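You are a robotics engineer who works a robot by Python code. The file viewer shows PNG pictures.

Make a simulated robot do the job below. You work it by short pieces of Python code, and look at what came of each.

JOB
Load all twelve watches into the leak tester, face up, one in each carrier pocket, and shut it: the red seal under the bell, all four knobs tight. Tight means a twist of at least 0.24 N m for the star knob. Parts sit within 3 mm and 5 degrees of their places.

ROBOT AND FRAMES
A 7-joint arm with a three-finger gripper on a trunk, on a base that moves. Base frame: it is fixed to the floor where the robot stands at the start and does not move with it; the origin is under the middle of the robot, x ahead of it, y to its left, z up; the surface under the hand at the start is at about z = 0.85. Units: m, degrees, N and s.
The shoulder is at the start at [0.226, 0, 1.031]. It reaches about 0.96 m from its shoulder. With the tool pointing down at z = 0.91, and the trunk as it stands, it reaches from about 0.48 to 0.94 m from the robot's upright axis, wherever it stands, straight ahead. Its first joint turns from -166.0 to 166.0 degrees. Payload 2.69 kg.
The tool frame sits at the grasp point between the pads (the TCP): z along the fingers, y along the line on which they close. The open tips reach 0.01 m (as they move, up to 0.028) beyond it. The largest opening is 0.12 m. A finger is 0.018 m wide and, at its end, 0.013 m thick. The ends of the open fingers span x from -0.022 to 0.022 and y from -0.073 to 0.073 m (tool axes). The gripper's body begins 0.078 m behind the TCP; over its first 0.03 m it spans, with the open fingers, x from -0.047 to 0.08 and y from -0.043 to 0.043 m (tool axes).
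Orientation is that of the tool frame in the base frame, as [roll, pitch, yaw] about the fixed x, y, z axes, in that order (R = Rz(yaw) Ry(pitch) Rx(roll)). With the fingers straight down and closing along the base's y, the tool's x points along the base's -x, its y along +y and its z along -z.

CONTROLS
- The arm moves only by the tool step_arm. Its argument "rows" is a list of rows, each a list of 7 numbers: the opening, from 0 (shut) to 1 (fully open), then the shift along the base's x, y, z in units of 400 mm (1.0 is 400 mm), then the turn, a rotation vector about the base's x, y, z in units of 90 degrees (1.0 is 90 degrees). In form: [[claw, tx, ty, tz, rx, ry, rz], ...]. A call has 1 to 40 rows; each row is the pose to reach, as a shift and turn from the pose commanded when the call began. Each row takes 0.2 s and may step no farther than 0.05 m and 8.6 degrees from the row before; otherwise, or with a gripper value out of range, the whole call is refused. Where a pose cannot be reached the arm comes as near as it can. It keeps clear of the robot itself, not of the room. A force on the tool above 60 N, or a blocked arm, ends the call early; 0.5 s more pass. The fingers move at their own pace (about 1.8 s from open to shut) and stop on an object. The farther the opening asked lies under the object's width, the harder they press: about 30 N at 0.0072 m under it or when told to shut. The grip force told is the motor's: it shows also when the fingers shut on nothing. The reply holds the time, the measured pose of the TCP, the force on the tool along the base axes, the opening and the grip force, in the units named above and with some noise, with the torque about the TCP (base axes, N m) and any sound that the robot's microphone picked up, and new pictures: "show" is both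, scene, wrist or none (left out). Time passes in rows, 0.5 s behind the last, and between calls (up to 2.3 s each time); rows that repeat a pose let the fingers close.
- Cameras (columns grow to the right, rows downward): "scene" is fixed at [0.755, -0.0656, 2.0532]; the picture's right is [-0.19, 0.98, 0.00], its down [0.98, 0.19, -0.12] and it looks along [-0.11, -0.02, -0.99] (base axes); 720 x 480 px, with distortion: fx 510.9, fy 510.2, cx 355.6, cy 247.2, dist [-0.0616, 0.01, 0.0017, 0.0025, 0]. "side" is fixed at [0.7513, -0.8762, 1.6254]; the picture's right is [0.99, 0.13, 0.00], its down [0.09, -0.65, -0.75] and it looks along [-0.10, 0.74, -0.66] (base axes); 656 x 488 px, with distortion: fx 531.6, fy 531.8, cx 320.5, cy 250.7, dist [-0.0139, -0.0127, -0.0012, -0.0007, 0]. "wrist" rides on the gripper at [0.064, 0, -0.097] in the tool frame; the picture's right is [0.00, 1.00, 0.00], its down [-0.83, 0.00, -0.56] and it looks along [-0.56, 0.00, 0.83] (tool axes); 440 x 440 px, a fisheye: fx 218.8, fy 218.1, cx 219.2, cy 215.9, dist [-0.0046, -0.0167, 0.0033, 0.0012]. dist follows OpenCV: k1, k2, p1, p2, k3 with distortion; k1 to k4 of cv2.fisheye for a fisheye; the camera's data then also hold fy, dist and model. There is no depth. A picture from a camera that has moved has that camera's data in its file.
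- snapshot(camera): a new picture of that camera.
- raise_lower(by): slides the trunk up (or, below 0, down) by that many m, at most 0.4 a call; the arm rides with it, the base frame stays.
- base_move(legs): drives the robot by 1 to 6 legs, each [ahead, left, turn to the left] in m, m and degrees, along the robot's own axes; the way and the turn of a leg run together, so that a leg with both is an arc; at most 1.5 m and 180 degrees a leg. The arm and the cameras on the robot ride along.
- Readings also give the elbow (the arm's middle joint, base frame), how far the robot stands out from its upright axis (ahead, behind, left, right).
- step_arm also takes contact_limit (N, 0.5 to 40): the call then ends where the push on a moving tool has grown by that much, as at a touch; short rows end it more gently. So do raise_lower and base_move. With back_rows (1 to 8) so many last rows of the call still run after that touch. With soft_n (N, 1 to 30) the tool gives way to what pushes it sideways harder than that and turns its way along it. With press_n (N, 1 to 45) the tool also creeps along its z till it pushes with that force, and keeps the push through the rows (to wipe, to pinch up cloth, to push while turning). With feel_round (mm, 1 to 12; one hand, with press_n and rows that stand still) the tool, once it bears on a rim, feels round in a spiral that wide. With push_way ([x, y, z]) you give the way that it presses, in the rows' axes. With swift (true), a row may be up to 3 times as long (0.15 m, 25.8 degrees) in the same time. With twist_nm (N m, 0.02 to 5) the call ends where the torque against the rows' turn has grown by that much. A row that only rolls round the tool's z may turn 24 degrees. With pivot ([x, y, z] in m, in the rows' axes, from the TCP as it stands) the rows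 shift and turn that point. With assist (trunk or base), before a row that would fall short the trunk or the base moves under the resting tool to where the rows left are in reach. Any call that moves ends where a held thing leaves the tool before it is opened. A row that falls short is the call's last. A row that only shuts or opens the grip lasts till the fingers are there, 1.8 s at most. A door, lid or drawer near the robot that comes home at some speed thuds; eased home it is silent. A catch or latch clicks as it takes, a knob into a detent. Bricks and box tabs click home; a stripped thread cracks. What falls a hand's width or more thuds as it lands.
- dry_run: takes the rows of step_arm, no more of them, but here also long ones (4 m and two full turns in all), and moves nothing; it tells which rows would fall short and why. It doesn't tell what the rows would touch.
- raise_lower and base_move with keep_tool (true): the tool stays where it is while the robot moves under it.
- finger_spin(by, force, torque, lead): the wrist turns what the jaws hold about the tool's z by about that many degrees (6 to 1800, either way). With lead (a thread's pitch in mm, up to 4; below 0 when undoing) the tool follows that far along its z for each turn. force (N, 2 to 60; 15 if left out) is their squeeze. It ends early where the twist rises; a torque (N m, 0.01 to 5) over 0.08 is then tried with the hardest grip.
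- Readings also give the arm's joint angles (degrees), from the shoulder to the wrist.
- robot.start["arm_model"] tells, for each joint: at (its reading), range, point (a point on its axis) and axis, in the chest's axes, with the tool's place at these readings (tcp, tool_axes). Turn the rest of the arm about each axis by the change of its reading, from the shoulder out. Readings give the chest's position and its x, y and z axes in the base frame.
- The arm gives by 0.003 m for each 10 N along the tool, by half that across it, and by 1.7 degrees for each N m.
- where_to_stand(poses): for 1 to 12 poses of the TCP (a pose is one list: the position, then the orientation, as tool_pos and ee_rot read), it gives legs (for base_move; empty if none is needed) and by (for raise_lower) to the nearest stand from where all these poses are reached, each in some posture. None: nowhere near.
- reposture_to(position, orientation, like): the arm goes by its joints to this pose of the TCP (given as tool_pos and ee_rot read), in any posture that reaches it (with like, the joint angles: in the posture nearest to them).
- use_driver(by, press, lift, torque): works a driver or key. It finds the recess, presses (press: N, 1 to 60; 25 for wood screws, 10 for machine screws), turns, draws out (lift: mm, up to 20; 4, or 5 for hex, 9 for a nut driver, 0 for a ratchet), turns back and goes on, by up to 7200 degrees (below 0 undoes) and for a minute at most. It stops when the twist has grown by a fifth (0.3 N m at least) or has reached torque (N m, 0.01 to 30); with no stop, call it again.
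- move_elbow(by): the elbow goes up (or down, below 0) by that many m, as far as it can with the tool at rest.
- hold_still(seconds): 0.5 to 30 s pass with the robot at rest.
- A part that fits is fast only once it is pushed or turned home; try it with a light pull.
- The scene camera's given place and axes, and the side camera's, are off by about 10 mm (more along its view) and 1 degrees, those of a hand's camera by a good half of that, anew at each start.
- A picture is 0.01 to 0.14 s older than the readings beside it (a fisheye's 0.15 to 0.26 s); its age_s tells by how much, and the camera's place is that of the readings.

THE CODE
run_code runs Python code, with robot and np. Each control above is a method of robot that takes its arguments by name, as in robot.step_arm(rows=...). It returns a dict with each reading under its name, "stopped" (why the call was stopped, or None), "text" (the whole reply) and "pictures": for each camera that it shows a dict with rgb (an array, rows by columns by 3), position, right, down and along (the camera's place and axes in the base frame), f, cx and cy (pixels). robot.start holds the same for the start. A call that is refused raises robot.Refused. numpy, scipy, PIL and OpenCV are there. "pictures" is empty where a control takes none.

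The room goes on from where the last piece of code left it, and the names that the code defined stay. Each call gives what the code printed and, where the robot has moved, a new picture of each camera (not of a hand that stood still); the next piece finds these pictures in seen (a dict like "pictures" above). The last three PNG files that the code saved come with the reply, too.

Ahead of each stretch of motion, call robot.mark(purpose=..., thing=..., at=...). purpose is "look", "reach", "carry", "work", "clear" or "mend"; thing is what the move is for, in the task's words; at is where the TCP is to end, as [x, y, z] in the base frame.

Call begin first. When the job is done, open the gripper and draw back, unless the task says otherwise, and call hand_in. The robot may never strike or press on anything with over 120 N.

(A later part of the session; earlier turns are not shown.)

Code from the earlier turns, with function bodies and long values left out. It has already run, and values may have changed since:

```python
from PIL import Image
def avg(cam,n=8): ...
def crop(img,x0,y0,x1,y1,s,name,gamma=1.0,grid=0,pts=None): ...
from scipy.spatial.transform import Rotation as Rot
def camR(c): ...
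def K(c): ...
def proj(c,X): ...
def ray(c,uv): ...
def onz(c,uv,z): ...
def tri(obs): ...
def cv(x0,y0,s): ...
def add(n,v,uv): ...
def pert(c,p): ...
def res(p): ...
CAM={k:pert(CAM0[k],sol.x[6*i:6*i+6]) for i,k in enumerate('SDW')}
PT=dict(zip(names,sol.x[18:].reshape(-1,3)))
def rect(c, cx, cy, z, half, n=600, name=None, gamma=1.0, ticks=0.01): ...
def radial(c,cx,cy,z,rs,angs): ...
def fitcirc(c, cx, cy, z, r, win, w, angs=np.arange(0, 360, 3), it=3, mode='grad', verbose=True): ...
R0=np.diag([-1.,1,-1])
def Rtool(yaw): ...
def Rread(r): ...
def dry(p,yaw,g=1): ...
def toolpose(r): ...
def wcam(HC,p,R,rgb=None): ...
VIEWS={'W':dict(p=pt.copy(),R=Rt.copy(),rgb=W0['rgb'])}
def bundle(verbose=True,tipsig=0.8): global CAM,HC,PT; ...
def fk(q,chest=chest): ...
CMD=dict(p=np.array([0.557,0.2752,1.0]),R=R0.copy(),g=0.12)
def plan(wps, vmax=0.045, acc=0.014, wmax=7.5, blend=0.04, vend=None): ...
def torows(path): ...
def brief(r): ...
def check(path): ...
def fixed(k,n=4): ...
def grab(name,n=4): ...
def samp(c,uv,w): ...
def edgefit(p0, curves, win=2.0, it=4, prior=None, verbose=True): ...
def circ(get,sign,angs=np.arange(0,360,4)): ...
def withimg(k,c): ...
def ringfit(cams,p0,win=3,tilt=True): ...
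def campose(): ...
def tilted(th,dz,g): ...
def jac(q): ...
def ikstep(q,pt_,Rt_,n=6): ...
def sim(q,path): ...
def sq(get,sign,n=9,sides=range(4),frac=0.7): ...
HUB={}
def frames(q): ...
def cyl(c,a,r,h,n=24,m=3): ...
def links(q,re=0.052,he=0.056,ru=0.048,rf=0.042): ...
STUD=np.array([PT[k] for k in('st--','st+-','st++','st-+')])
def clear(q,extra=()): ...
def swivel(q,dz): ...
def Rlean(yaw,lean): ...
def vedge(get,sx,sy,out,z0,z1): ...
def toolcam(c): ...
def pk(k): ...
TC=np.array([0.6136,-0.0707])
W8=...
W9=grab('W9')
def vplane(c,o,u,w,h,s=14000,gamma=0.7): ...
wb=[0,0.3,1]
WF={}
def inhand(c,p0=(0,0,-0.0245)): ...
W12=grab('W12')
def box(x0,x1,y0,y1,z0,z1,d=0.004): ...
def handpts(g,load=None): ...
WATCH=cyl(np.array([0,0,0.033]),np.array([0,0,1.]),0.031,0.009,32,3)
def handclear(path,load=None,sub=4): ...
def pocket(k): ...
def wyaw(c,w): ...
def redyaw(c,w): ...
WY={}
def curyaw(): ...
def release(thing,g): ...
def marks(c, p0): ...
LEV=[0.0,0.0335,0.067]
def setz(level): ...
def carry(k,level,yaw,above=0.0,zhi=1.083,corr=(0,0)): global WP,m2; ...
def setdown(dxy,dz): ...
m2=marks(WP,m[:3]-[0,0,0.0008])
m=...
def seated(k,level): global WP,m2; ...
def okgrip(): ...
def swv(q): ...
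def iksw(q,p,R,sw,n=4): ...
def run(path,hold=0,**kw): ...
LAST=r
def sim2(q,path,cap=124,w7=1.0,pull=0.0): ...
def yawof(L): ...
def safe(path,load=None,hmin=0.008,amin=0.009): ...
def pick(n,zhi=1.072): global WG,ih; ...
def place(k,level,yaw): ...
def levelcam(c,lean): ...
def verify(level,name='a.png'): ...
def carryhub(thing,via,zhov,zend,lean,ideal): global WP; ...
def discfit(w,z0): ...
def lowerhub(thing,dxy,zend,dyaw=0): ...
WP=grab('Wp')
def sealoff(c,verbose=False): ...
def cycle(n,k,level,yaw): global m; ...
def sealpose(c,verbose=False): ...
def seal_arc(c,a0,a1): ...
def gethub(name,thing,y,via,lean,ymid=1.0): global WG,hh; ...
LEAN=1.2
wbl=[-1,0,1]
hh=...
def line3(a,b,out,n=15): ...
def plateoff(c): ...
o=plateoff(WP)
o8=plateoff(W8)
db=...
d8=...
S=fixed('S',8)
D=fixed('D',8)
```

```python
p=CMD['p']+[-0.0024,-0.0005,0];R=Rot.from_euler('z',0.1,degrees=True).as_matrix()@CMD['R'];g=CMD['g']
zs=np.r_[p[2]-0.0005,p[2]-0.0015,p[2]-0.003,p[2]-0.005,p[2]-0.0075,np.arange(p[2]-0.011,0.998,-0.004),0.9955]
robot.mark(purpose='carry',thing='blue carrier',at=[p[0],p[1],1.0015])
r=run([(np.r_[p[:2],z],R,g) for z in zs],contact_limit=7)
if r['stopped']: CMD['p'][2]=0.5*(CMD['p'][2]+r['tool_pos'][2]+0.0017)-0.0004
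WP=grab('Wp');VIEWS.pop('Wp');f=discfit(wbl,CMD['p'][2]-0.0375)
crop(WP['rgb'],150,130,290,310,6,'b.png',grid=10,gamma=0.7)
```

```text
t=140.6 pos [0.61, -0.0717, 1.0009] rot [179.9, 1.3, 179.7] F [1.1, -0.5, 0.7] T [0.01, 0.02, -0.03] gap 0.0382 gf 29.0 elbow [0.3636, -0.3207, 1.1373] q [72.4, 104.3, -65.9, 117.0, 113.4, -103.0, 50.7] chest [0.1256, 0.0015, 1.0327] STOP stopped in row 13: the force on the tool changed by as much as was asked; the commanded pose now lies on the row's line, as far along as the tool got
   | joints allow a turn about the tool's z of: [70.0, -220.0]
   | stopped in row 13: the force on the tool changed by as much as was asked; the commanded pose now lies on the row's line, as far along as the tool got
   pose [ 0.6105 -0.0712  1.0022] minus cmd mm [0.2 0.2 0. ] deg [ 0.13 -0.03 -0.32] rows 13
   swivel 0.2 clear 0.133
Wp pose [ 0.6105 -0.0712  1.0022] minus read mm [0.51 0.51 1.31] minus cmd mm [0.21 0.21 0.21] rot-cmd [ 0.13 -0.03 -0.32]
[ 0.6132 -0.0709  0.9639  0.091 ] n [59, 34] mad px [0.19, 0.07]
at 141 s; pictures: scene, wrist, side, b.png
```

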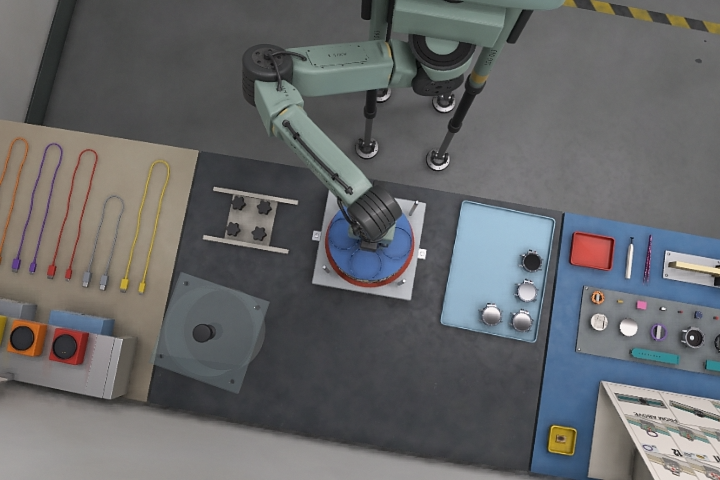

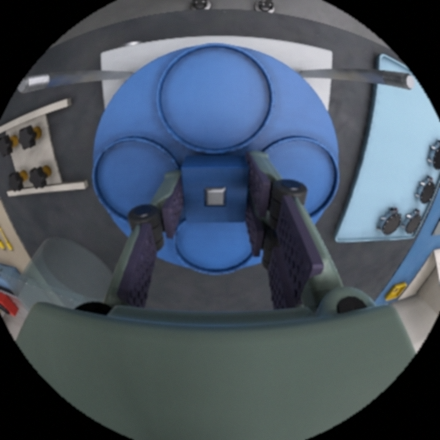

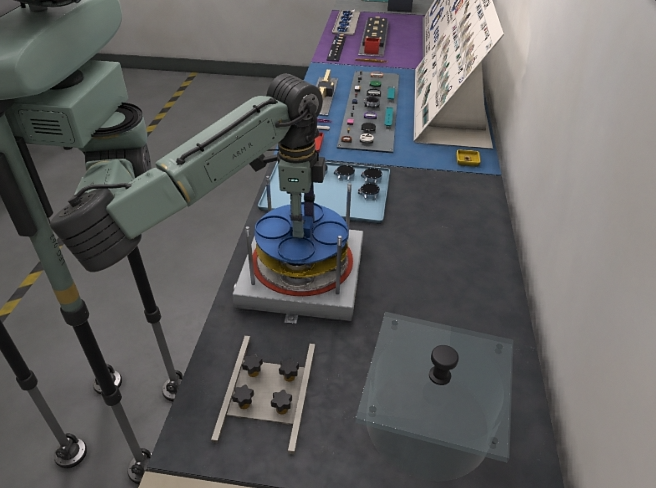

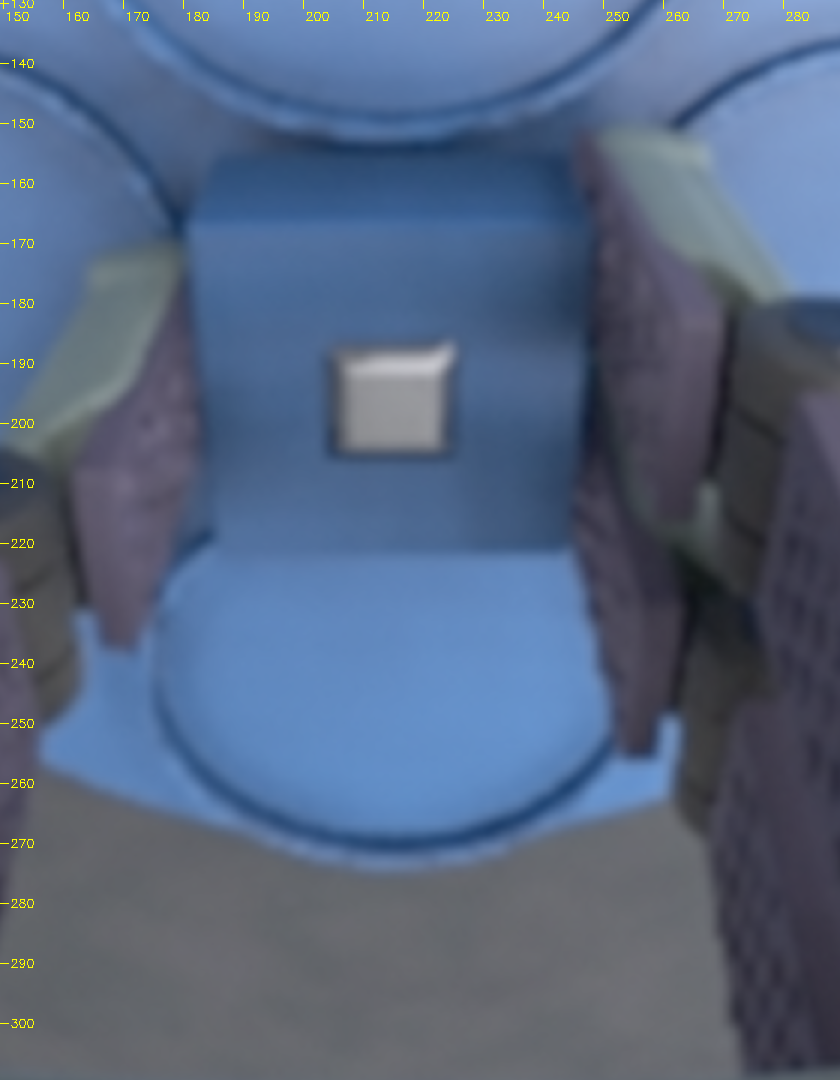

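```python
LEVEL=2
def carry(k,level,yaw,above=0.0,zhi=1.083,corr=(0,0)):
    global WP,m2
    p=CMD['p'].copy();y0=curyaw();t=pocket(k)-(Rtool(yaw)@R0.T@m[:3])[:2]+corr;e3=np.r_[t,setz(level)+above]
    d=t-p[:2];e=p[:2]+d*(0.095-p[1])/d[1];f=lambda u:y0+(yaw-y0)*u
    path=plan([(p+[0,0,0.03],y0,None,0.02),(np.r_[p[:2]+0.1*d,1.02],f(0.3),None,0.05),(np.r_[e,zhi],f(0.55),None,0.03),(np.r_[t,zhi],yaw,None,0.03),(e3,yaw)],acc=0.011,vend=0.006)
    if not safe(path,WATCH): return False
    robot.mark(purpose='carry',thing='watch',at=[t[0],t[1],setz(level)])
    run(path,hold=2)
    WP=grab('Wp');V=VIEWS.pop('Wp');m2=marks(WP,m[:3]-[0,0,0.0008]);so=sealoff(WP,False)
    wc=V['p']+V['R']@R0.T@m2[:3];print('disc off mm',np.round(so*1000,1),'watch-pocket mm',np.round((wc[:2]-so[:2]-pocket(k))*1000,1),'top z %.4f'%(wc[2]-so[2]))
    a=np.radians(np.arange(0,360,10));c=pocket(k)+so[:2]
    crop(WP['rgb'],130,100,300,250,6,'b%d.png'%k,gamma=0.8,pts=proj(WP,np.c_[c[0]+0.0335*np.cos(a),c[1]+0.0335*np.sin(a),0*a+0.9015+LEV[level]+so[2]]))
    return wc[:2]-so[:2]-pocket(k)
def seated(k,level):
    global WP,m2
    WP=grab('Wp');V=VIEWS.pop('Wp');m2=marks(WP,m[:3]-[0,0,0.0008]);so=sealoff(WP,False)
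    wc=V['p']+V['R']@R0.T@m2[:3]-so;print('watch-pocket mm',np.round((wc[:2]-pocket(k))*1000,1),'top z %.4f (seat %.4f)'%(wc[2],0.9132+LEV[level]),'true tool - cmd mm',np.round((V['p']-so-CMD['p'])*1000,1))
    return np.linalg.norm(wc[:2]-pocket(k))<0.002 and np.abs(np.degrees(m2[4:])).max()<3 and wc[2]<0.9160+LEV[level]
release('blue carrier',0.054)
CORR=np.array([0.0001,0.0])
ok=cycle('w31',2,2,0);print(ok)
if ok: print(cycle('w32',0,2,0))
```

```text
t=141.2 pos [0.61, -0.0717, 1.0008] rot [179.9, 1.2, 179.7] F [-0.6, -0.5, 1.0] T [-0.03, 0.03, 0.01] gap 0.0539 gf 0.0 elbow [0.3636, -0.3207, 1.1373] q [72.5, 104.3, -65.9, 117.0, 113.4, -103.0, 50.7] chest [0.1256, 0.0015, 1.0328]  
   | mean force: [0.17, -0.09, 0.18]
   | joints allow a turn about the tool's z of: [70.0, -220.0]
   pose [ 0.6105 -0.0712  1.0022] minus cmd mm [0.2 0.2 0.2] deg [ 0.14 -0.02 -0.33] rows 1
   swivel 0.2 clear 0.134
arm 0.046 / 0.019 (swivel 9.8) hand [0.0257 0.0205] 16 every row is in reach
t=145.8 pos [0.7298, 0.2348, 0.8914] rot [-179.9, 0.1, -174.2] F [0.2, -0.4, 2.1] T [0.05, 0.0, -0.01] gap 0.0464 gf 17.2 elbow [0.5694, -0.0875, 1.1172] q [20.2, 104.0, -90.6, 88.7, 104.0, -89.8, 62.7] chest [0.1255, 0.0014, 1.0331]  
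   | mean force: [-0.04, -0.21, 0.84]
   | joints allow a turn about the tool's z of: [110.0, -230.0]
   pose [0.7306 0.2348 0.8917] minus cmd mm [ 0.3 -0.4  0.1] deg [-0.11  0.05  0.18] rows 19
   swivel 10.3 clear 0.047
Wgw31 pose [0.7306 0.2348 0.8917] minus read mm [ 0.8  -0.04  0.33] minus cmd mm [ 0.29 -0.35  0.13] rot-cmd [-0.11  0.05  0.18]
[-0.0002  0.     -0.0246  0.0233] n [51] mad px [0.2]
marks: centre mm [ -0.2   0.1 -23.2] yaw,tilt deg [ 0.1  1.4 -0.1] mad 0.07
arm 0.050 / 0.148 (swivel -5.9) hand [0.0321 0.0149] 18 every row is in reach
t=149.9 pos [0.5584, -0.0715, 1.0037] rot [179.9, 0.1, -179.7] F [1.4, 0.5, 3.2] T [0.0, -0.07, 0.01] gap 0.0464 gf 17.6 elbow [0.3234, -0.3301, 1.1415] q [78.4, 104.7, -62.1, 124.6, 118.7, -103.1, 53.0] chest [0.1255, 0.0015, 1.0326]  
   | mean force: [0.58, -0.12, 2.76]
   | joints allow a turn about the tool's z of: [40.0, -230.0]
   pose [ 0.5585 -0.0714  1.0041] minus cmd mm [ 0.6 -0.6  0.5] deg [ 0.01 -0.01  0.09] rows 20
   swivel 1.0 clear 0.145
Wp pose [ 0.5585 -0.0714  1.0041] minus read mm [0.12 0.11 0.41] minus cmd mm [ 0.58 -0.63  0.55] rot-cmd [ 0.01 -0.01  0.09]
marks: centre mm [ -0.2   0.  -23.4] yaw,tilt deg [ 0.1  0.3 -0.5] mad 0.07
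disc off mm [ 0.4 -1.6  0.7] watch-pocket mm [0.3 0.9] top z 0.9800
t=150.5 pos [0.5578, -0.0711, 1.0019] rot [179.9, 0.1, -179.7] F [-0.6, -0.3, 0.1] T [0.02, 0.02, -0.03] gap 0.0545 gf 0.1 elbow [0.324, -0.3306, 1.1388] q [78.5, 104.6, -62.2, 124.7, 118.6, -103.0, 53.1] chest [0.1256, 0.0015, 1.0325]  
   | mean force: [0.12, 0.16, 1.28]
   | joints allow a turn about the tool's z of: [40.0, -230.0]
   pose [ 0.5585 -0.0708  1.0033] minus cmd mm [ 0.6 -0.  -0.3] deg [ 0.08 -0.01  0.15] rows 1
   swivel 0.9 clear 0.145
Wp pose [ 0.5585 -0.0708  1.0033] minus read mm [0.71 0.3  1.41] minus cmd mm [ 0.58 -0.05 -0.25] rot-cmd [ 0.08 -0.01  0.15]
marks: centre mm [ -0.1   0.  -23.4] yaw,tilt deg [ 0.2  1.7 -0.1] mad 0.08
watch-pocket mm [0.1 0.1] top z 0.9762 (seat 0.9802) true tool - cmd mm [-0.2  0.1 -3.9]
True
arm 0.032 / 0.017 (swivel 9.6) hand [0.0228 0.0334] 18 every row is in reach
t=155.6 pos [0.7315, 0.3075, 0.8912] rot [179.6, 0.0, 170.7] F [-0.6, -0.4, 0.9] T [0.02, -0.03, 0.0] gap 0.0463 gf 17.5 elbow [0.5763, -0.0217, 1.1183] q [9.3, 104.4, -93.0, 79.6, 104.8, -89.4, 79.3] chest [0.126, -0.0, 1.0318]  
   | mean force: [0.13, 0.09, 0.13]
   | joints allow a turn about the tool's z of: [100.0, -250.0]
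   pose [0.7338 0.3067 0.8928] minus cmd mm [ 1.4 -0.3  1.2] deg [ 0.25 -0.09  0.26] rows 21
   swivel 11.6 clear 0.037
Wgw32 pose [0.7338 0.3067 0.8928] minus read mm [ 2.27 -0.76  1.56] minus cmd mm [ 1.44 -0.28  1.16] rot-cmd [ 0.25 -0.09  0.26]
[-0.0001  0.0001 -0.0241  0.0233] n [48] mad px [0.23]
marks: centre mm [  0.2   0.1 -23.5] yaw,tilt deg [ 0.3  0.3 -0.9] mad 0.05
arm 0.039 / 0.133 (swivel -2.4) hand [0.0146 0.0152] 18 every row is in reach
t=157.5 pos [0.7207, 0.2292, 1.0308] rot [179.5, 0.2, 173.6] F [-0.3, -0.2, -0.6] T [-0.01, -0.03, -0.01] gap 0.0415 gf 0.0 elbow [0.5437, -0.078, 1.1864] q [19.8, 114.2, -81.8, 81.3, 113.1, -100.7, 71.8] chest [0.1251, -0.0008, 1.0313] STOP stopped in row 8: the held thing left the tool; the commanded pose is now the measured one
   | joints allow a turn about the tool's z of: [100.0, -240.0]
   | stopped in row 8: the held thing left the tool; the commanded pose is now the measured one
   pose [0.7207 0.23   1.0334] minus cmd mm [1.3 0.7 0.7] deg [ 0.35 -0.24 -0.2 ] rows 20
   swivel 10.6 clear 0.101
Wp pose [0.7207 0.23   1.0334] minus read mm [0.01 0.85 2.63] minus cmd mm [1.29 0.74 0.7 ] rot-cmd [ 0.35 -0.24 -0.2 ]
marks: centre mm [  0.    0.  -23.5] yaw,tilt deg [ 0.1 -0.1 -0.3] mad 0.04
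disc off mm [-2.8  6.8 -0.7] watch-pocket mm [ 54.  294.1] top z 1.0107
check seat
False
at 157 s; pictures: scene, wrist, side, b2.png, b0.png
```

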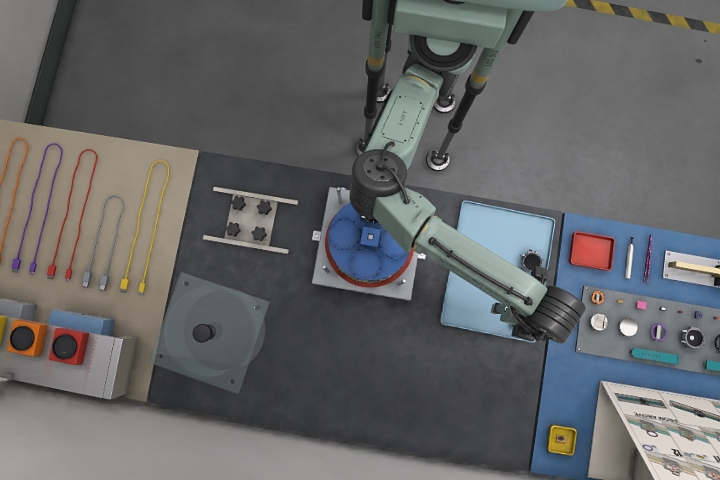

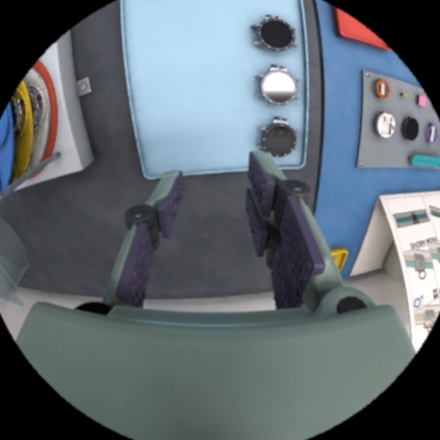

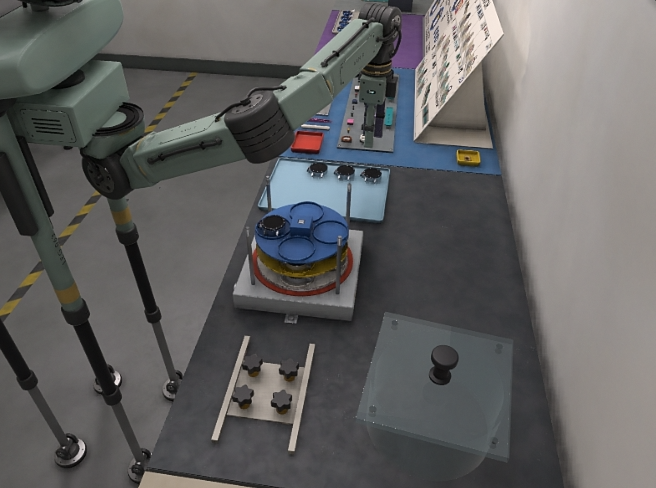

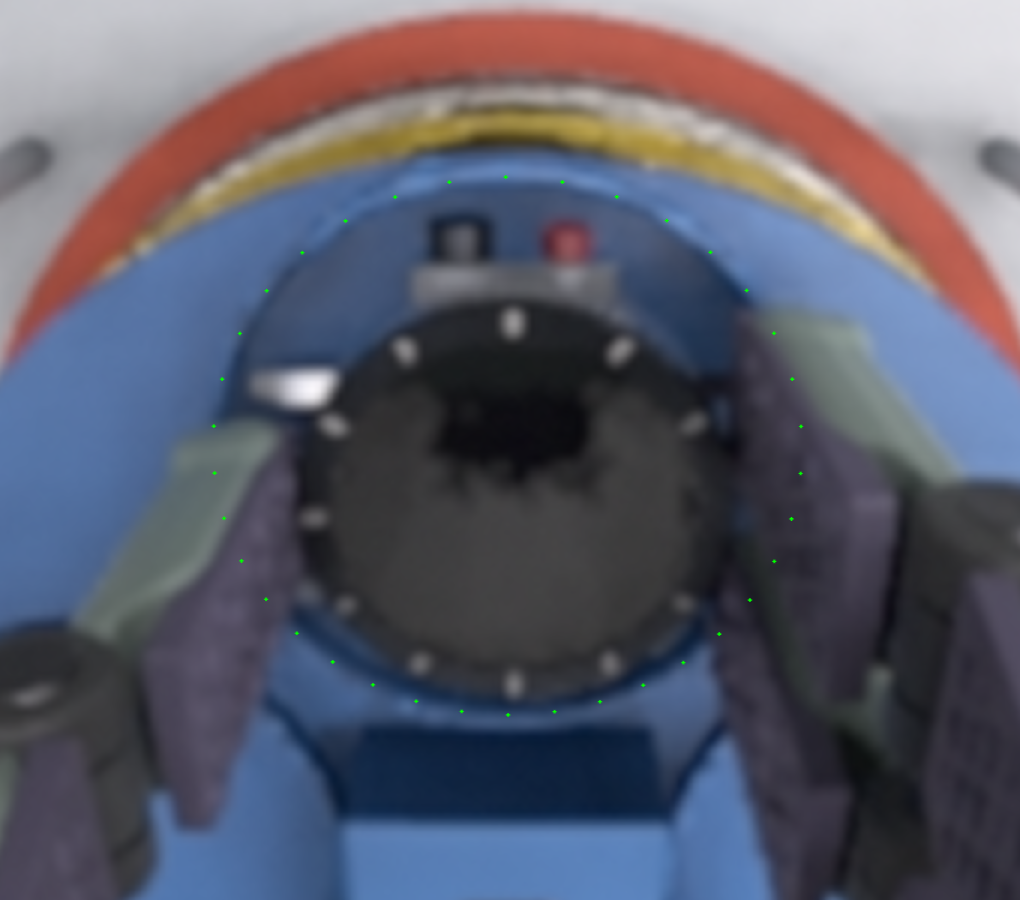

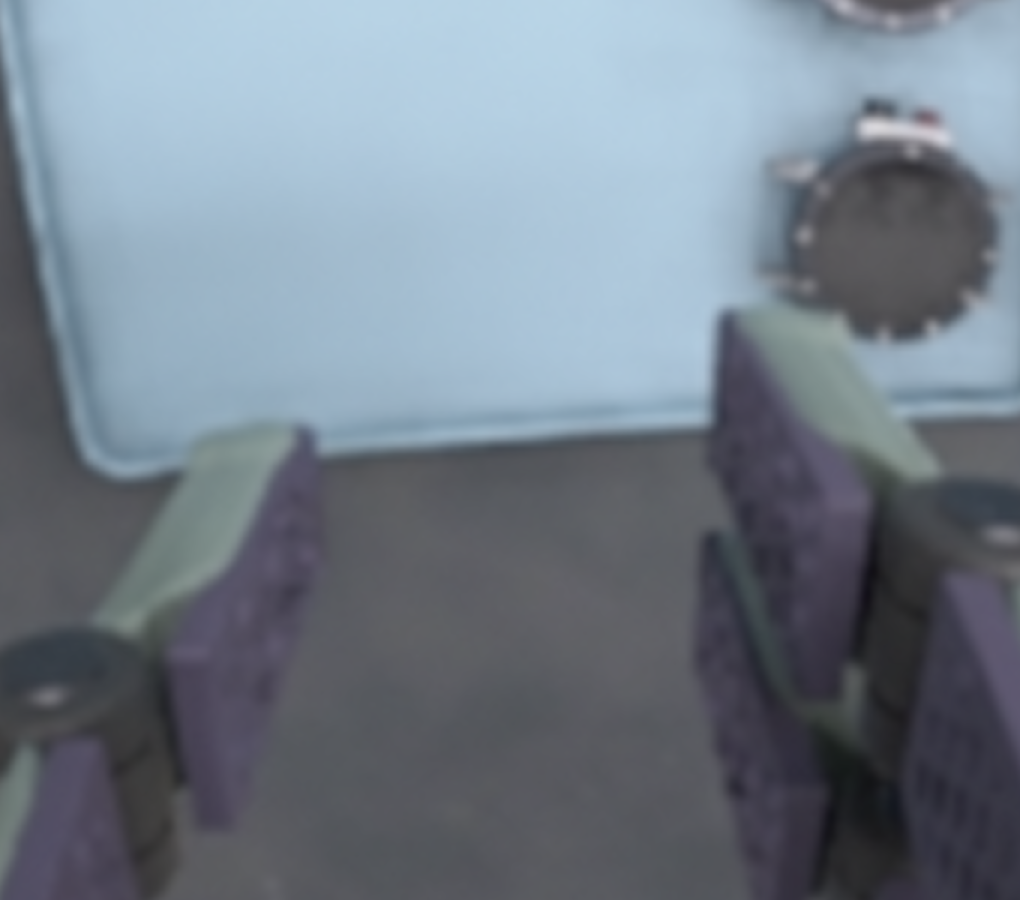

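```python
Wm=grab('Wm');Vm=VIEWS.pop('Wm');print(LAST['text'])
for n in ('w12','w22','w32'):
    w=WF[n+'v'];f=edgefit([w[0],w[1],0.8682,0.0233],[(Wm,circ(lambda p:p,1,np.arange(0,360,6)),wb,'grad')],win=4,prior=lambda q:[(q[2]-0.8682)*1e5],verbose=False)
    print(n,f,np.round((f[:2]-w[:2])*1000,1),wyaw(Wm,f),WY[n],redyaw(Wm,f)-168.3);WF[n+'m']=f
D=fixed('D',8)
for n in ('w12','w22','w32'):
    w=WF[n+'v'];o=[]
    for c in (D,CAM['D']): o.append(edgefit([w[0],w[1],0.868,0.0233],[(c,circ(lambda p:p,1,np.arange(0,360,6)),wb,'grad')],win=2.5,prior=lambda q:[(q[2]-0.868)*1e5],verbose=False))
    print(n,'side shift mm',np.round((o[0]-o[1])[:2]*1000,1))
a=crop(WG['rgb'],155,125,280,230,5,None,gamma=0.6);b=crop(W12['rgb'],155,125,280,230,5,None,gamma=0.6)
Image.fromarray(np.hstack([a,b])).save('a.png')
rect(Wm,0.7,0.3,0.868,0.075,900,'b.png',gamma=0.8)
```

```text
Wm pose [0.7207 0.23   1.0334] minus read mm [0.01 0.85 2.63] minus cmd mm [1.29 0.74 0.7 ] rot-cmd [ 0.35 -0.24 -0.2 ]
clock: 157.5
tool_pos: [0.7207, 0.2292, 1.0308]
ee_rot: [179.5, 0.2, 173.6]
force: [-0.3, -0.2, -0.6]
torque: [-0.01, -0.03, -0.01]
finger_gap: 0.0415
grasp_force: 0.0
joint angles: [19.8, 114.2, -81.8, 81.3, 113.1, -100.7, 71.8]
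elbow: [0.5437, -0.078, 1.1864]
joints allow a turn about the tool's z of: [100.0, -240.0]
trunk travel left (down, up): [-0.61, 0.003]
robot x, y, heading: [-0.0012, -0.0002, 0.1]
stands out: [0.769, 0.306, 0.306, 0.306]
chest position: [0.1251, -0.0008, 1.0313]
chest axes: [[1.0, 0.0001, 0.0002], [-0.0001, 1.0, 0.0007], [-0.0002, -0.0007, 1.0]]
stopped in row 8: the held thing left the tool; the commanded pose is now the measured one
w12 [0.593  0.3161 0.8682 0.0207] [2.4 4.3] (np.float64(-0.4303600933071259), np.float64(2.0584450408199193)) -1.3244766694405818 2.3437493136653984
w22 [0.6606 0.3115 0.8682 0.022 ] [-0.6  1.7] (np.float64(4.5495373206110346), np.float64(0.6103671553651122)) -4.677766800746692 -8.028893436463648
w32 [0.7321 0.3086 0.8682 0.0232] [-0.2  1.1] (np.float64(-8.226337238481502), np.float64(7.1791538128959935)) -9.585073070073813 -10.755621631374567
w12 side shift mm [0.1 0.2]
w22 side shift mm [0.  0.2]
w32 side shift mm [-1.9  1.2]
at 157 s; pictures: a.png, b.png
```

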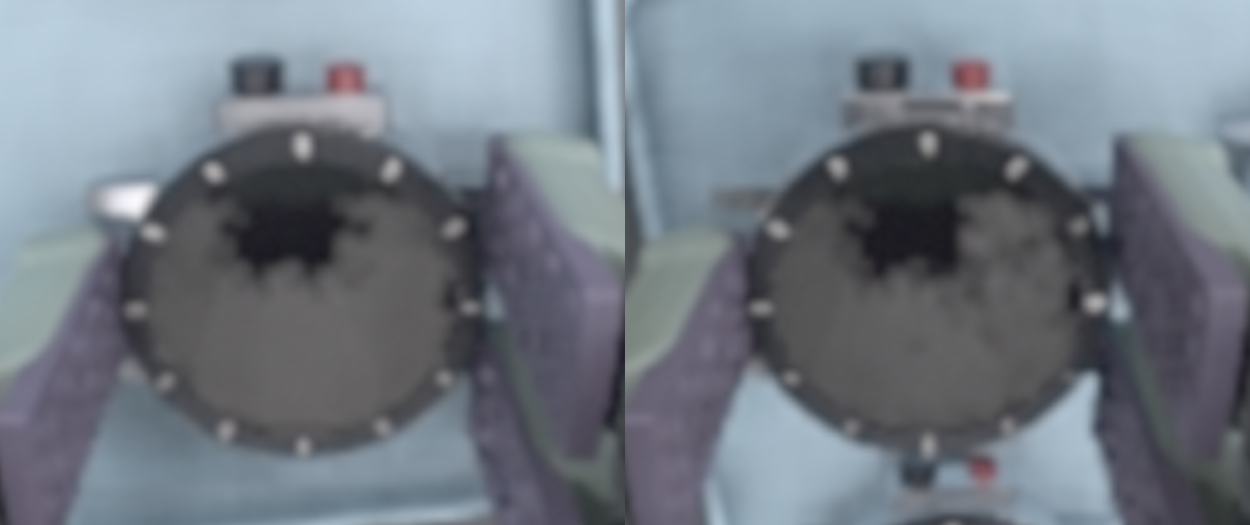

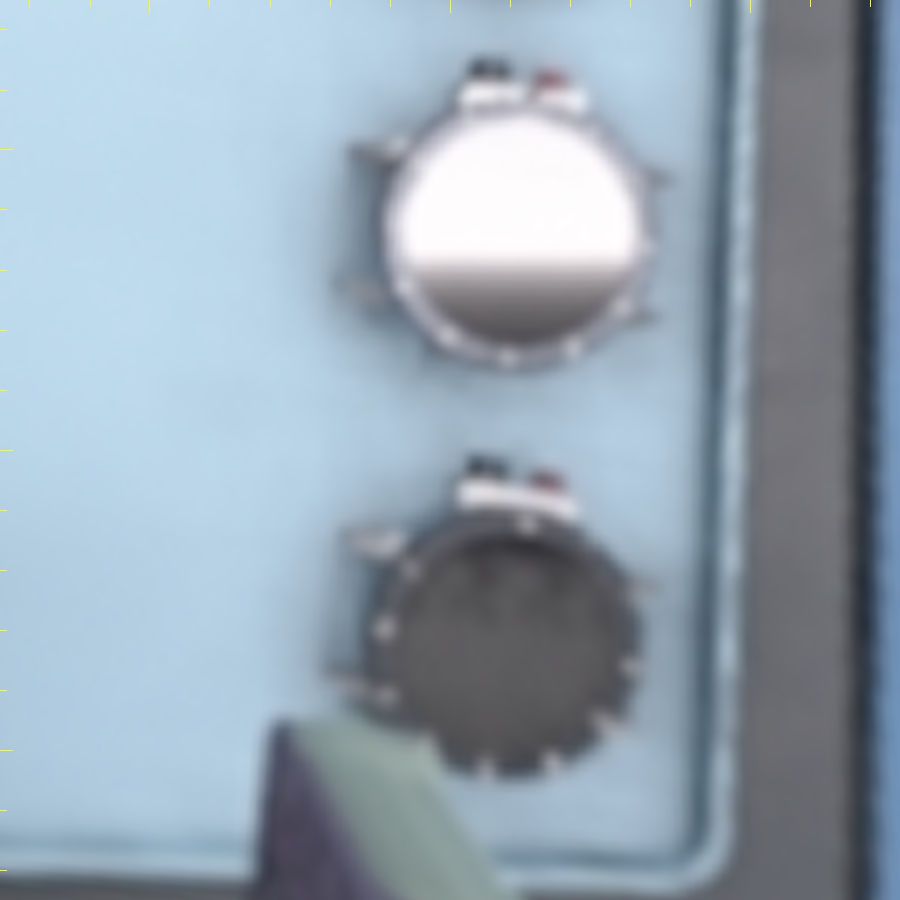

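```python
pc,Rc=campose();Rr=Rread(LAST)
CMD['p']=0.5*(pc+np.array(LAST['tool_pos'])+[0.0005,0.0006,0.0017])-[0,0,0.0006]
CMD['R']=Rot.from_matrix([Rc,Rr]).mean().as_matrix();CMD['g']=0.041
print(CMD['p'],Rot.from_matrix(Rc@Rr.T).as_rotvec(degrees=True))
w=np.array([0.7313,0.3080]);y=-8.3
path=plan([(np.r_[w,0.97],y,0.054,0.05),(np.r_[w,0.908],y,0.054)],acc=0.011,vend=0.007)
if safe(path):
    robot.mark(purpose='mend',thing='watch',at=[w[0],w[1],0.8912])
    run(path,hold=2)
    Wh=grab('Wh');VIEWS.pop('Wh')
    f=edgefit([0,0,-0.040,0.0233],[(toolcam(Wh),circ(lambda p:p,1,np.r_[-50:51:4,130:231:4]),wb,'grad')],win=4,prior=lambda q:[(q[3]-0.0233)*1e5])
    mh=marks(Wh,f)
    crop(Wh['rgb'],150,115,290,240,7,'b.png',gamma=0.7)
```

```text
[0.721  0.2299 1.0324] [-0.1295  0.0178 -0.0129]
arm 0.042 / 0.019 (swivel 11.4) hand [0.1743 0.2731] 9 every row is in reach
t=159.8 pos [0.7301, 0.3078, 0.9085] rot [179.8, -0.1, 171.8] F [-0.6, 0.3, -0.4] T [0.03, -0.01, 0.0] gap 0.053 gf 0.0 elbow [0.5746, -0.0171, 1.126] q [8.8, 105.2, -91.8, 78.7, 105.4, -91.2, 77.9] chest [0.1252, -0.0005, 1.0316]  
   | mean force: [0.23, 0.16, -0.23]
   | joints allow a turn about the tool's z of: [100.0, -250.0]
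   pose [0.7306 0.308  0.9105] minus cmd mm [-0.7  0.   2.5] deg [0.05 0.14 0.33] rows 11
   swivel 11.1 clear 0.041
Wh pose [0.7306 0.308  0.9105] minus read mm [0.5  0.21 2.04] minus cmd mm [-0.7   0.01  2.54] rot-cmd [0.05 0.14 0.33]
[ 0.0001  0.     -0.0407  0.0233] n [52] mad px [0.14]
marks: centre mm [  0.1   0.1 -39.4] yaw,tilt deg [-0.6  0.6  0.2] mad 0.1
at 160 s; pictures: scene, wrist, side, b.png
```

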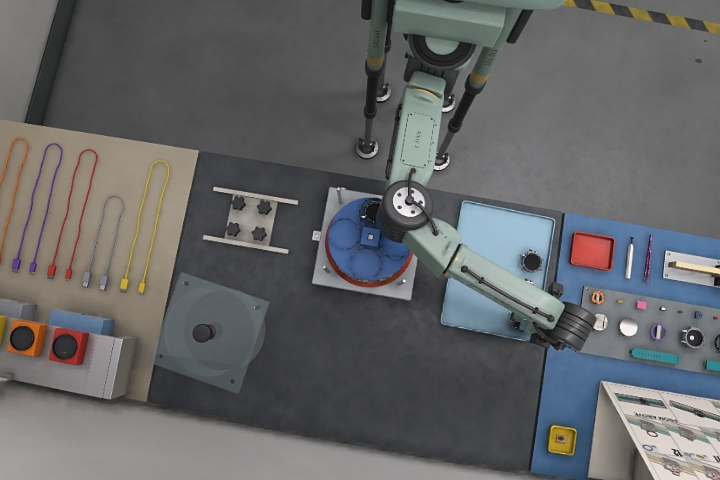

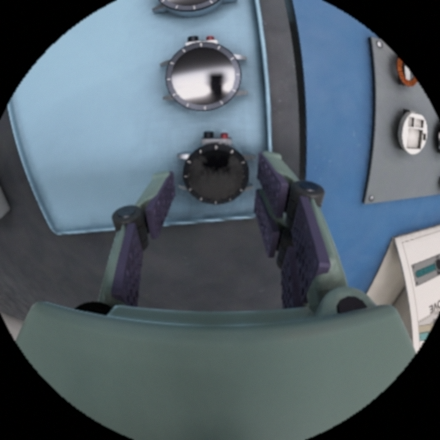

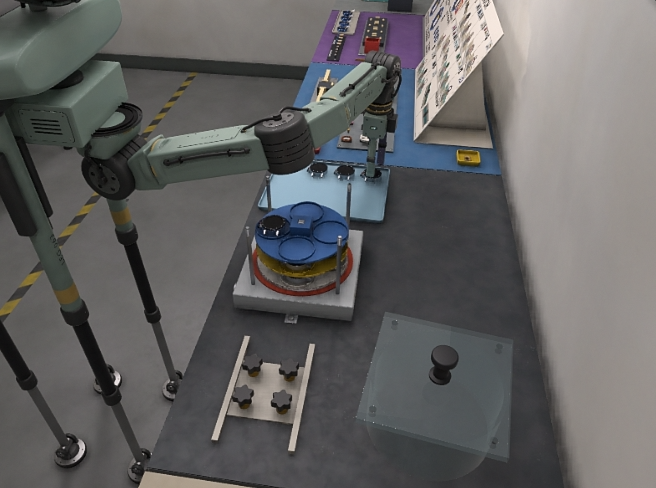

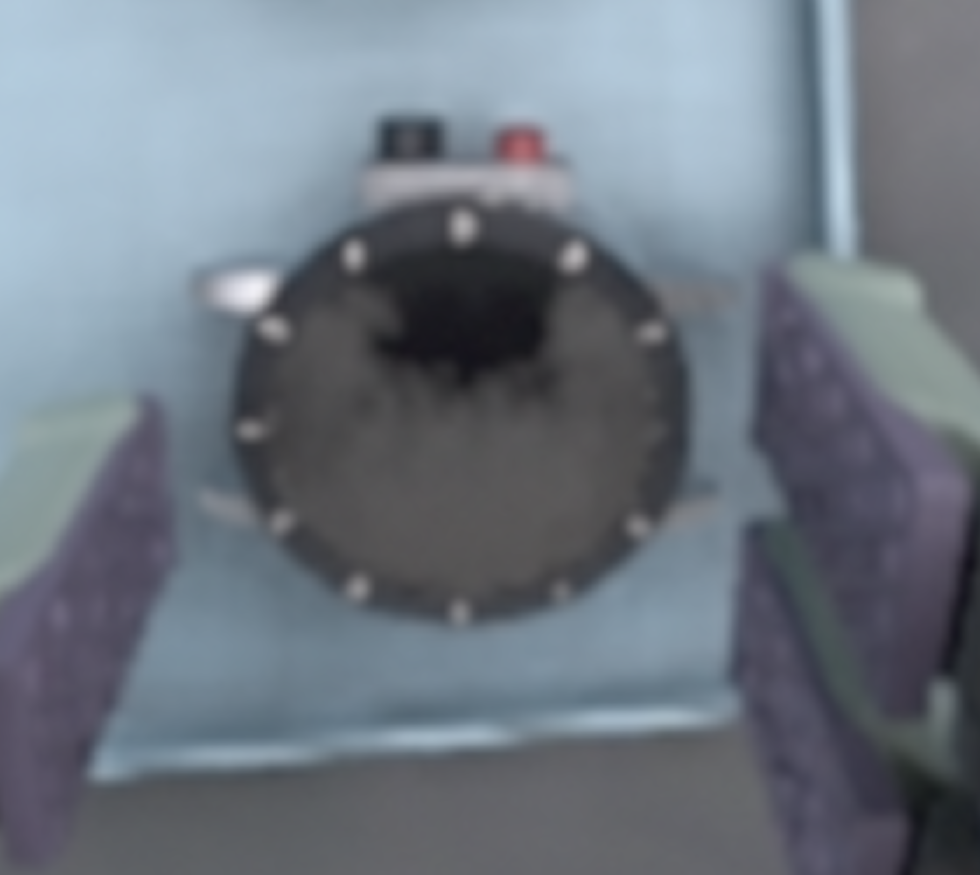

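```python
gp=CMD['p']+[0.0001,0.0001,-0.0170];R=Rtool(-8.7)
robot.mark(purpose='mend',thing='watch',at=list(gp))
run(plan([(gp,R)],vmax=0.008,acc=0.005)+[(gp,R,0.054),(gp,R,0.041)],hold=1)
WG=grab('Wg');VIEWS.pop('Wg');ih=inhand(WG);m=marks(WG,ih)
def trylift():
    global m,WG
    m0=m.copy();p=CMD['p'].copy();R=CMD['R'];g=CMD['g']
    r=run([(p+[0,0,z],R,g) for z in (0.001,0.003,0.006,0.009,0.011)],hold=1)
    WG=grab('Wg');VIEWS.pop('Wg');m=marks(WG,m0[:3]-[0,0,0.0008])
    return (not r['stopped']) and r['grasp_force']>12 and np.abs(m[:3]-m0[:3]).max()<0.0009
if okgrip(): print(trylift())
crop(WG['rgb'],150,115,290,240,7,'b.png',gamma=0.7)
```

```text
t=161.8 pos [0.7299, 0.3063, 0.8908] rot [179.6, -0.1, 171.4] F [-0.4, 0.2, 3.4] T [0.07, 0.01, 0.03] gap 0.0464 gf 17.1 elbow [0.5799, -0.0208, 1.1132] q [9.3, 103.7, -92.4, 79.9, 104.1, -89.9, 79.0] chest [0.1251, -0.0006, 1.0316]  
   | mean force: [0.14, 0.08, 1.52]
   | joints allow a turn about the tool's z of: [100.0, -250.0]
   pose [0.7306 0.3063 0.8935] minus cmd mm [-0.8 -1.8  2.5] deg [ 0.3  -0.01  0.05] rows 7
   swivel 10.7 clear 0.034
Wg pose [0.7306 0.3063 0.8935] minus read mm [ 0.75 -0.04  2.67] minus cmd mm [-0.75 -1.84  2.47] rot-cmd [ 0.3  -0.01  0.05]
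[ 0.0005 -0.     -0.0235  0.0233] n [51] mad px [0.29]
marks: centre mm [  1.    0.1 -23.3] yaw,tilt deg [-0.2  1.1 -0.9] mad 0.07
t=163.2 pos [0.7301, 0.3084, 0.9009] rot [179.9, -0.1, 171.4] F [-0.3, 0.2, -0.3] T [-0.04, 0.02, 0.02] gap 0.0464 gf 17.4 elbow [0.5744, -0.0168, 1.124] q [9.0, 105.1, -92.7, 79.2, 105.5, -90.1, 78.5] chest [0.1252, -0.0005, 1.0315]  
   | joints allow a turn about the tool's z of: [100.0, -250.0]
   pose [0.7306 0.3077 0.9017] minus cmd mm [-0.8 -0.4 -0.3] deg [0.15 0.08 0.07] rows 6
   swivel 11.8 clear 0.040
Wg pose [0.7306 0.3077 0.9017] minus read mm [ 0.5  -0.66  0.78] minus cmd mm [-0.8  -0.36 -0.32] rot-cmd [0.15 0.08 0.07]
marks: centre mm [  1.    0.1 -23.4] yaw,tilt deg [-0.3  0.8 -1.2] mad 0.08
True
at 163 s; pictures: scene, wrist, side, b.png
```

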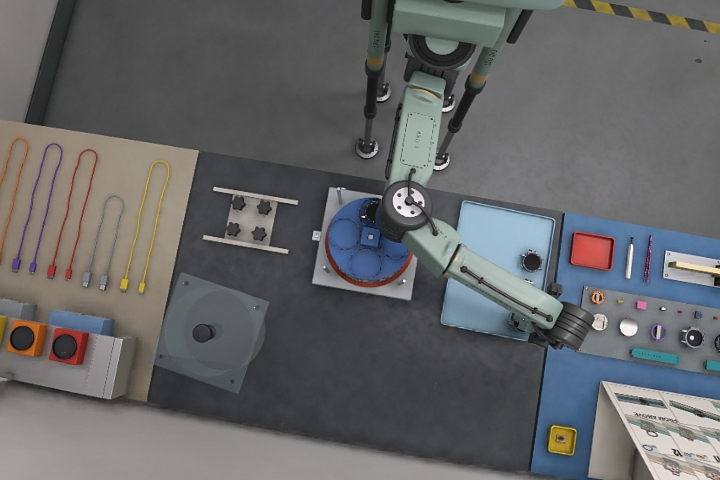

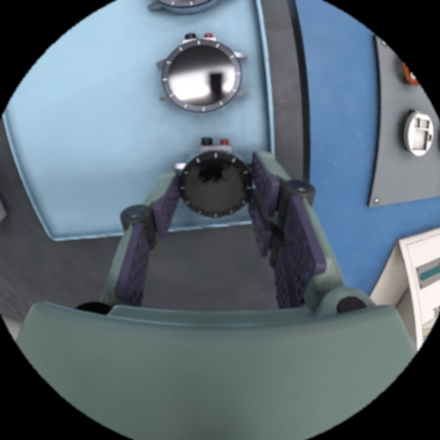

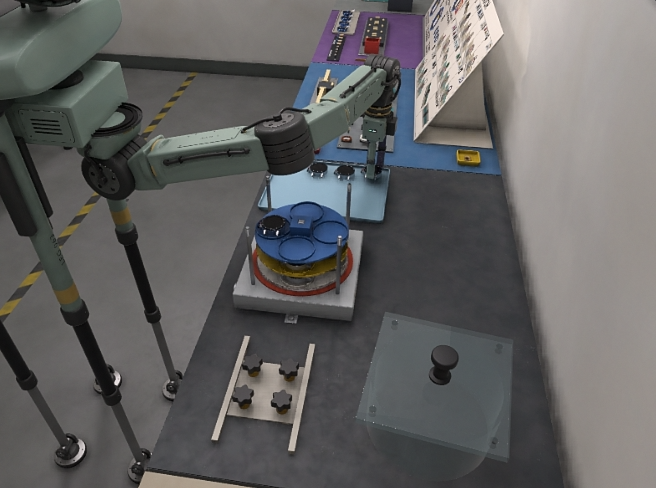

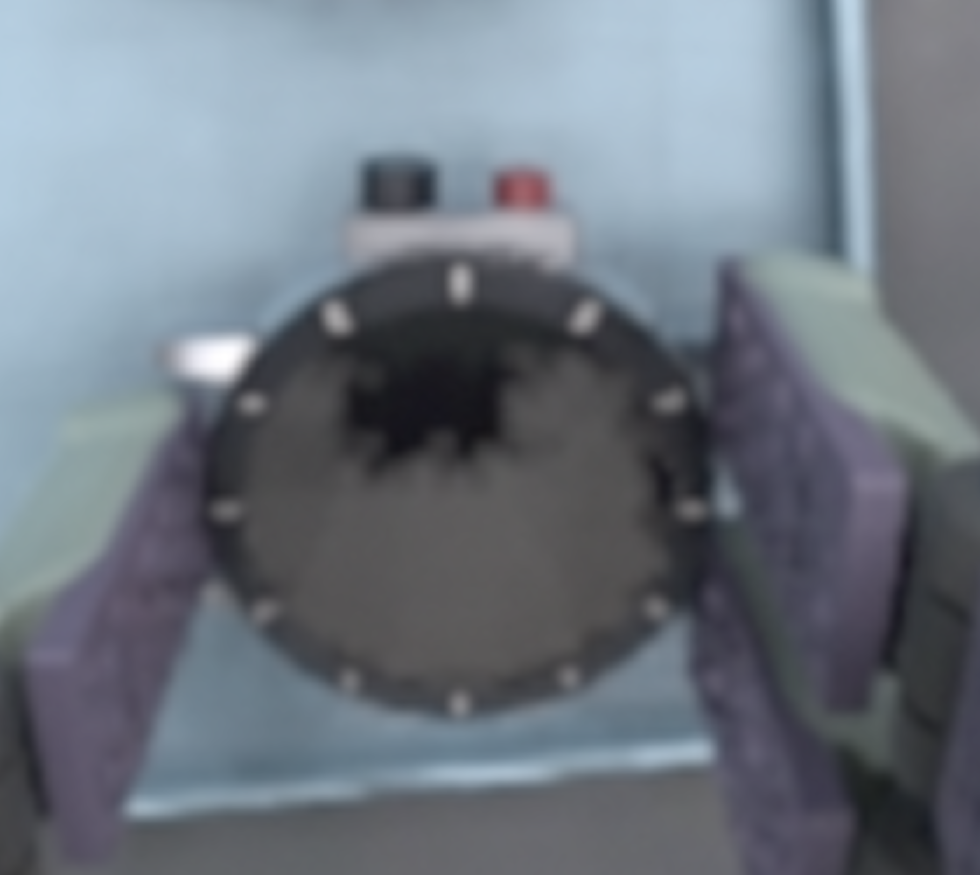

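```python
def carry(k,level,yaw,above=0.0,zhi=1.083,corr=(0,0)):
    global WP,m2
    p=CMD['p'].copy();y0=curyaw();t=pocket(k)-(Rtool(yaw)@R0.T@m[:3])[:2]+corr;e3=np.r_[t,setz(level)+above]
    d=t-p[:2];e=p[:2]+d*(0.095-p[1])/d[1];f=lambda u:y0+(yaw-y0)*u
    path=plan([(p+[0,0,0.03],y0,None,0.02),(np.r_[p[:2]+0.2*d,1.0],f(0.3),None,0.06),(np.r_[e,zhi],f(0.6),None,0.03),(np.r_[t,zhi],yaw,None,0.035),(e3,yaw)],vmax=0.036,wmax=6.5,acc=0.006,vend=0.005)
    if not safe(path,WATCH): return False
    robot.mark(purpose='carry',thing='watch',at=[t[0],t[1],setz(level)])
    r=run(path,hold=2)
    if r['stopped']: return False
    WP=grab('Wp');V=VIEWS.pop('Wp');m2=marks(WP,m[:3]-[0,0,0.0008]);so=sealoff(WP,False)
    wc=V['p']+V['R']@R0.T@m2[:3];print('disc off mm',np.round(so*1000,1),'watch-pocket mm',np.round((wc[:2]-so[:2]-pocket(k))*1000,1),'top z %.4f'%(wc[2]-so[2]))
    a=np.radians(np.arange(0,360,10));c=pocket(k)+so[:2]
    crop(WP['rgb'],130,100,300,250,6,'b%d.png'%k,gamma=0.8,pts=proj(WP,np.c_[c[0]+0.0335*np.cos(a),c[1]+0.0335*np.sin(a),0*a+0.9015+LEV[level]+so[2]]))
    return wc[:2]-so[:2]-pocket(k)
CORR=np.array([0.0006,0.0])
print(place(0,2,0))
```

```text
arm 0.042 / 0.133 (swivel -2.0) hand [0.0145 0.0148] 21 every row is in reach
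t=168.1 pos [0.6685, -0.0713, 1.0038] rot [-179.7, -0.1, 180.0] F [-0.6, -0.5, 1.0] T [-0.03, 0.02, 0.03] gap 0.0464 gf 16.8 elbow [0.3963, -0.2968, 1.1522] q [65.4, 108.0, -72.2, 105.1, 112.4, -101.8, 44.9] chest [0.1252, -0.0005, 1.0308]  
   | mean force: [0.23, -0.03, 0.92]
   | joints allow a turn about the tool's z of: [90.0, -220.0]
   pose [ 0.669  -0.0709  1.0052] minus cmd mm [-0.2 -0.1  1.4] deg [-0.29  0.16 -0.08] rows 23
   swivel 4.3 clear 0.138
Wp pose [ 0.669  -0.0709  1.0052] minus read mm [0.53 0.43 1.41] minus cmd mm [-0.15 -0.06  1.41] rot-cmd [-0.29  0.16 -0.08]
marks: centre mm [  1.    0.1 -23.4] yaw,tilt deg [-0.4  0.4 -1.6] mad 0.06
disc off mm [ 0.  -1.3  1.1] watch-pocket mm [0.3 1.2] top z 0.9807
t=168.7 pos [0.6681, -0.0713, 1.0022] rot [-179.7, -0.1, 180.0] F [0.2, -0.2, -0.9] T [0.01, 0.0, 0.02] gap 0.0542 gf 0.0 elbow [0.3996, -0.2937, 1.153] q [65.4, 107.9, -72.2, 105.2, 112.4, -101.8, 44.9] chest [0.1252, -0.0005, 1.0308]  
   | mean force: [0.25, 0.04, 0.81]
   | joints allow a turn about the tool's z of: [90.0, -220.0]
   pose [ 0.6687 -0.072   1.0044] minus cmd mm [-0.5 -1.2  0.6] deg [-0.18  0.06 -0.18] rows 1
   swivel 4.3 clear 0.137
Wp pose [ 0.6687 -0.072   1.0044] minus read mm [ 0.61 -0.71  2.23] minus cmd mm [-0.47 -1.19  0.64] rot-cmd [-0.18  0.06 -0.18]
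marks: centre mm [  0.8  -0.1 -22.6] yaw,tilt deg [-0.  0.  1.] mad 0.08
watch-pocket mm [-0.6  0.5] top z 0.9813 (seat 0.9802) true tool - cmd mm [-0.9  0.8  0. ]
True
at 169 s; pictures: scene, wrist, side, b0.png
```

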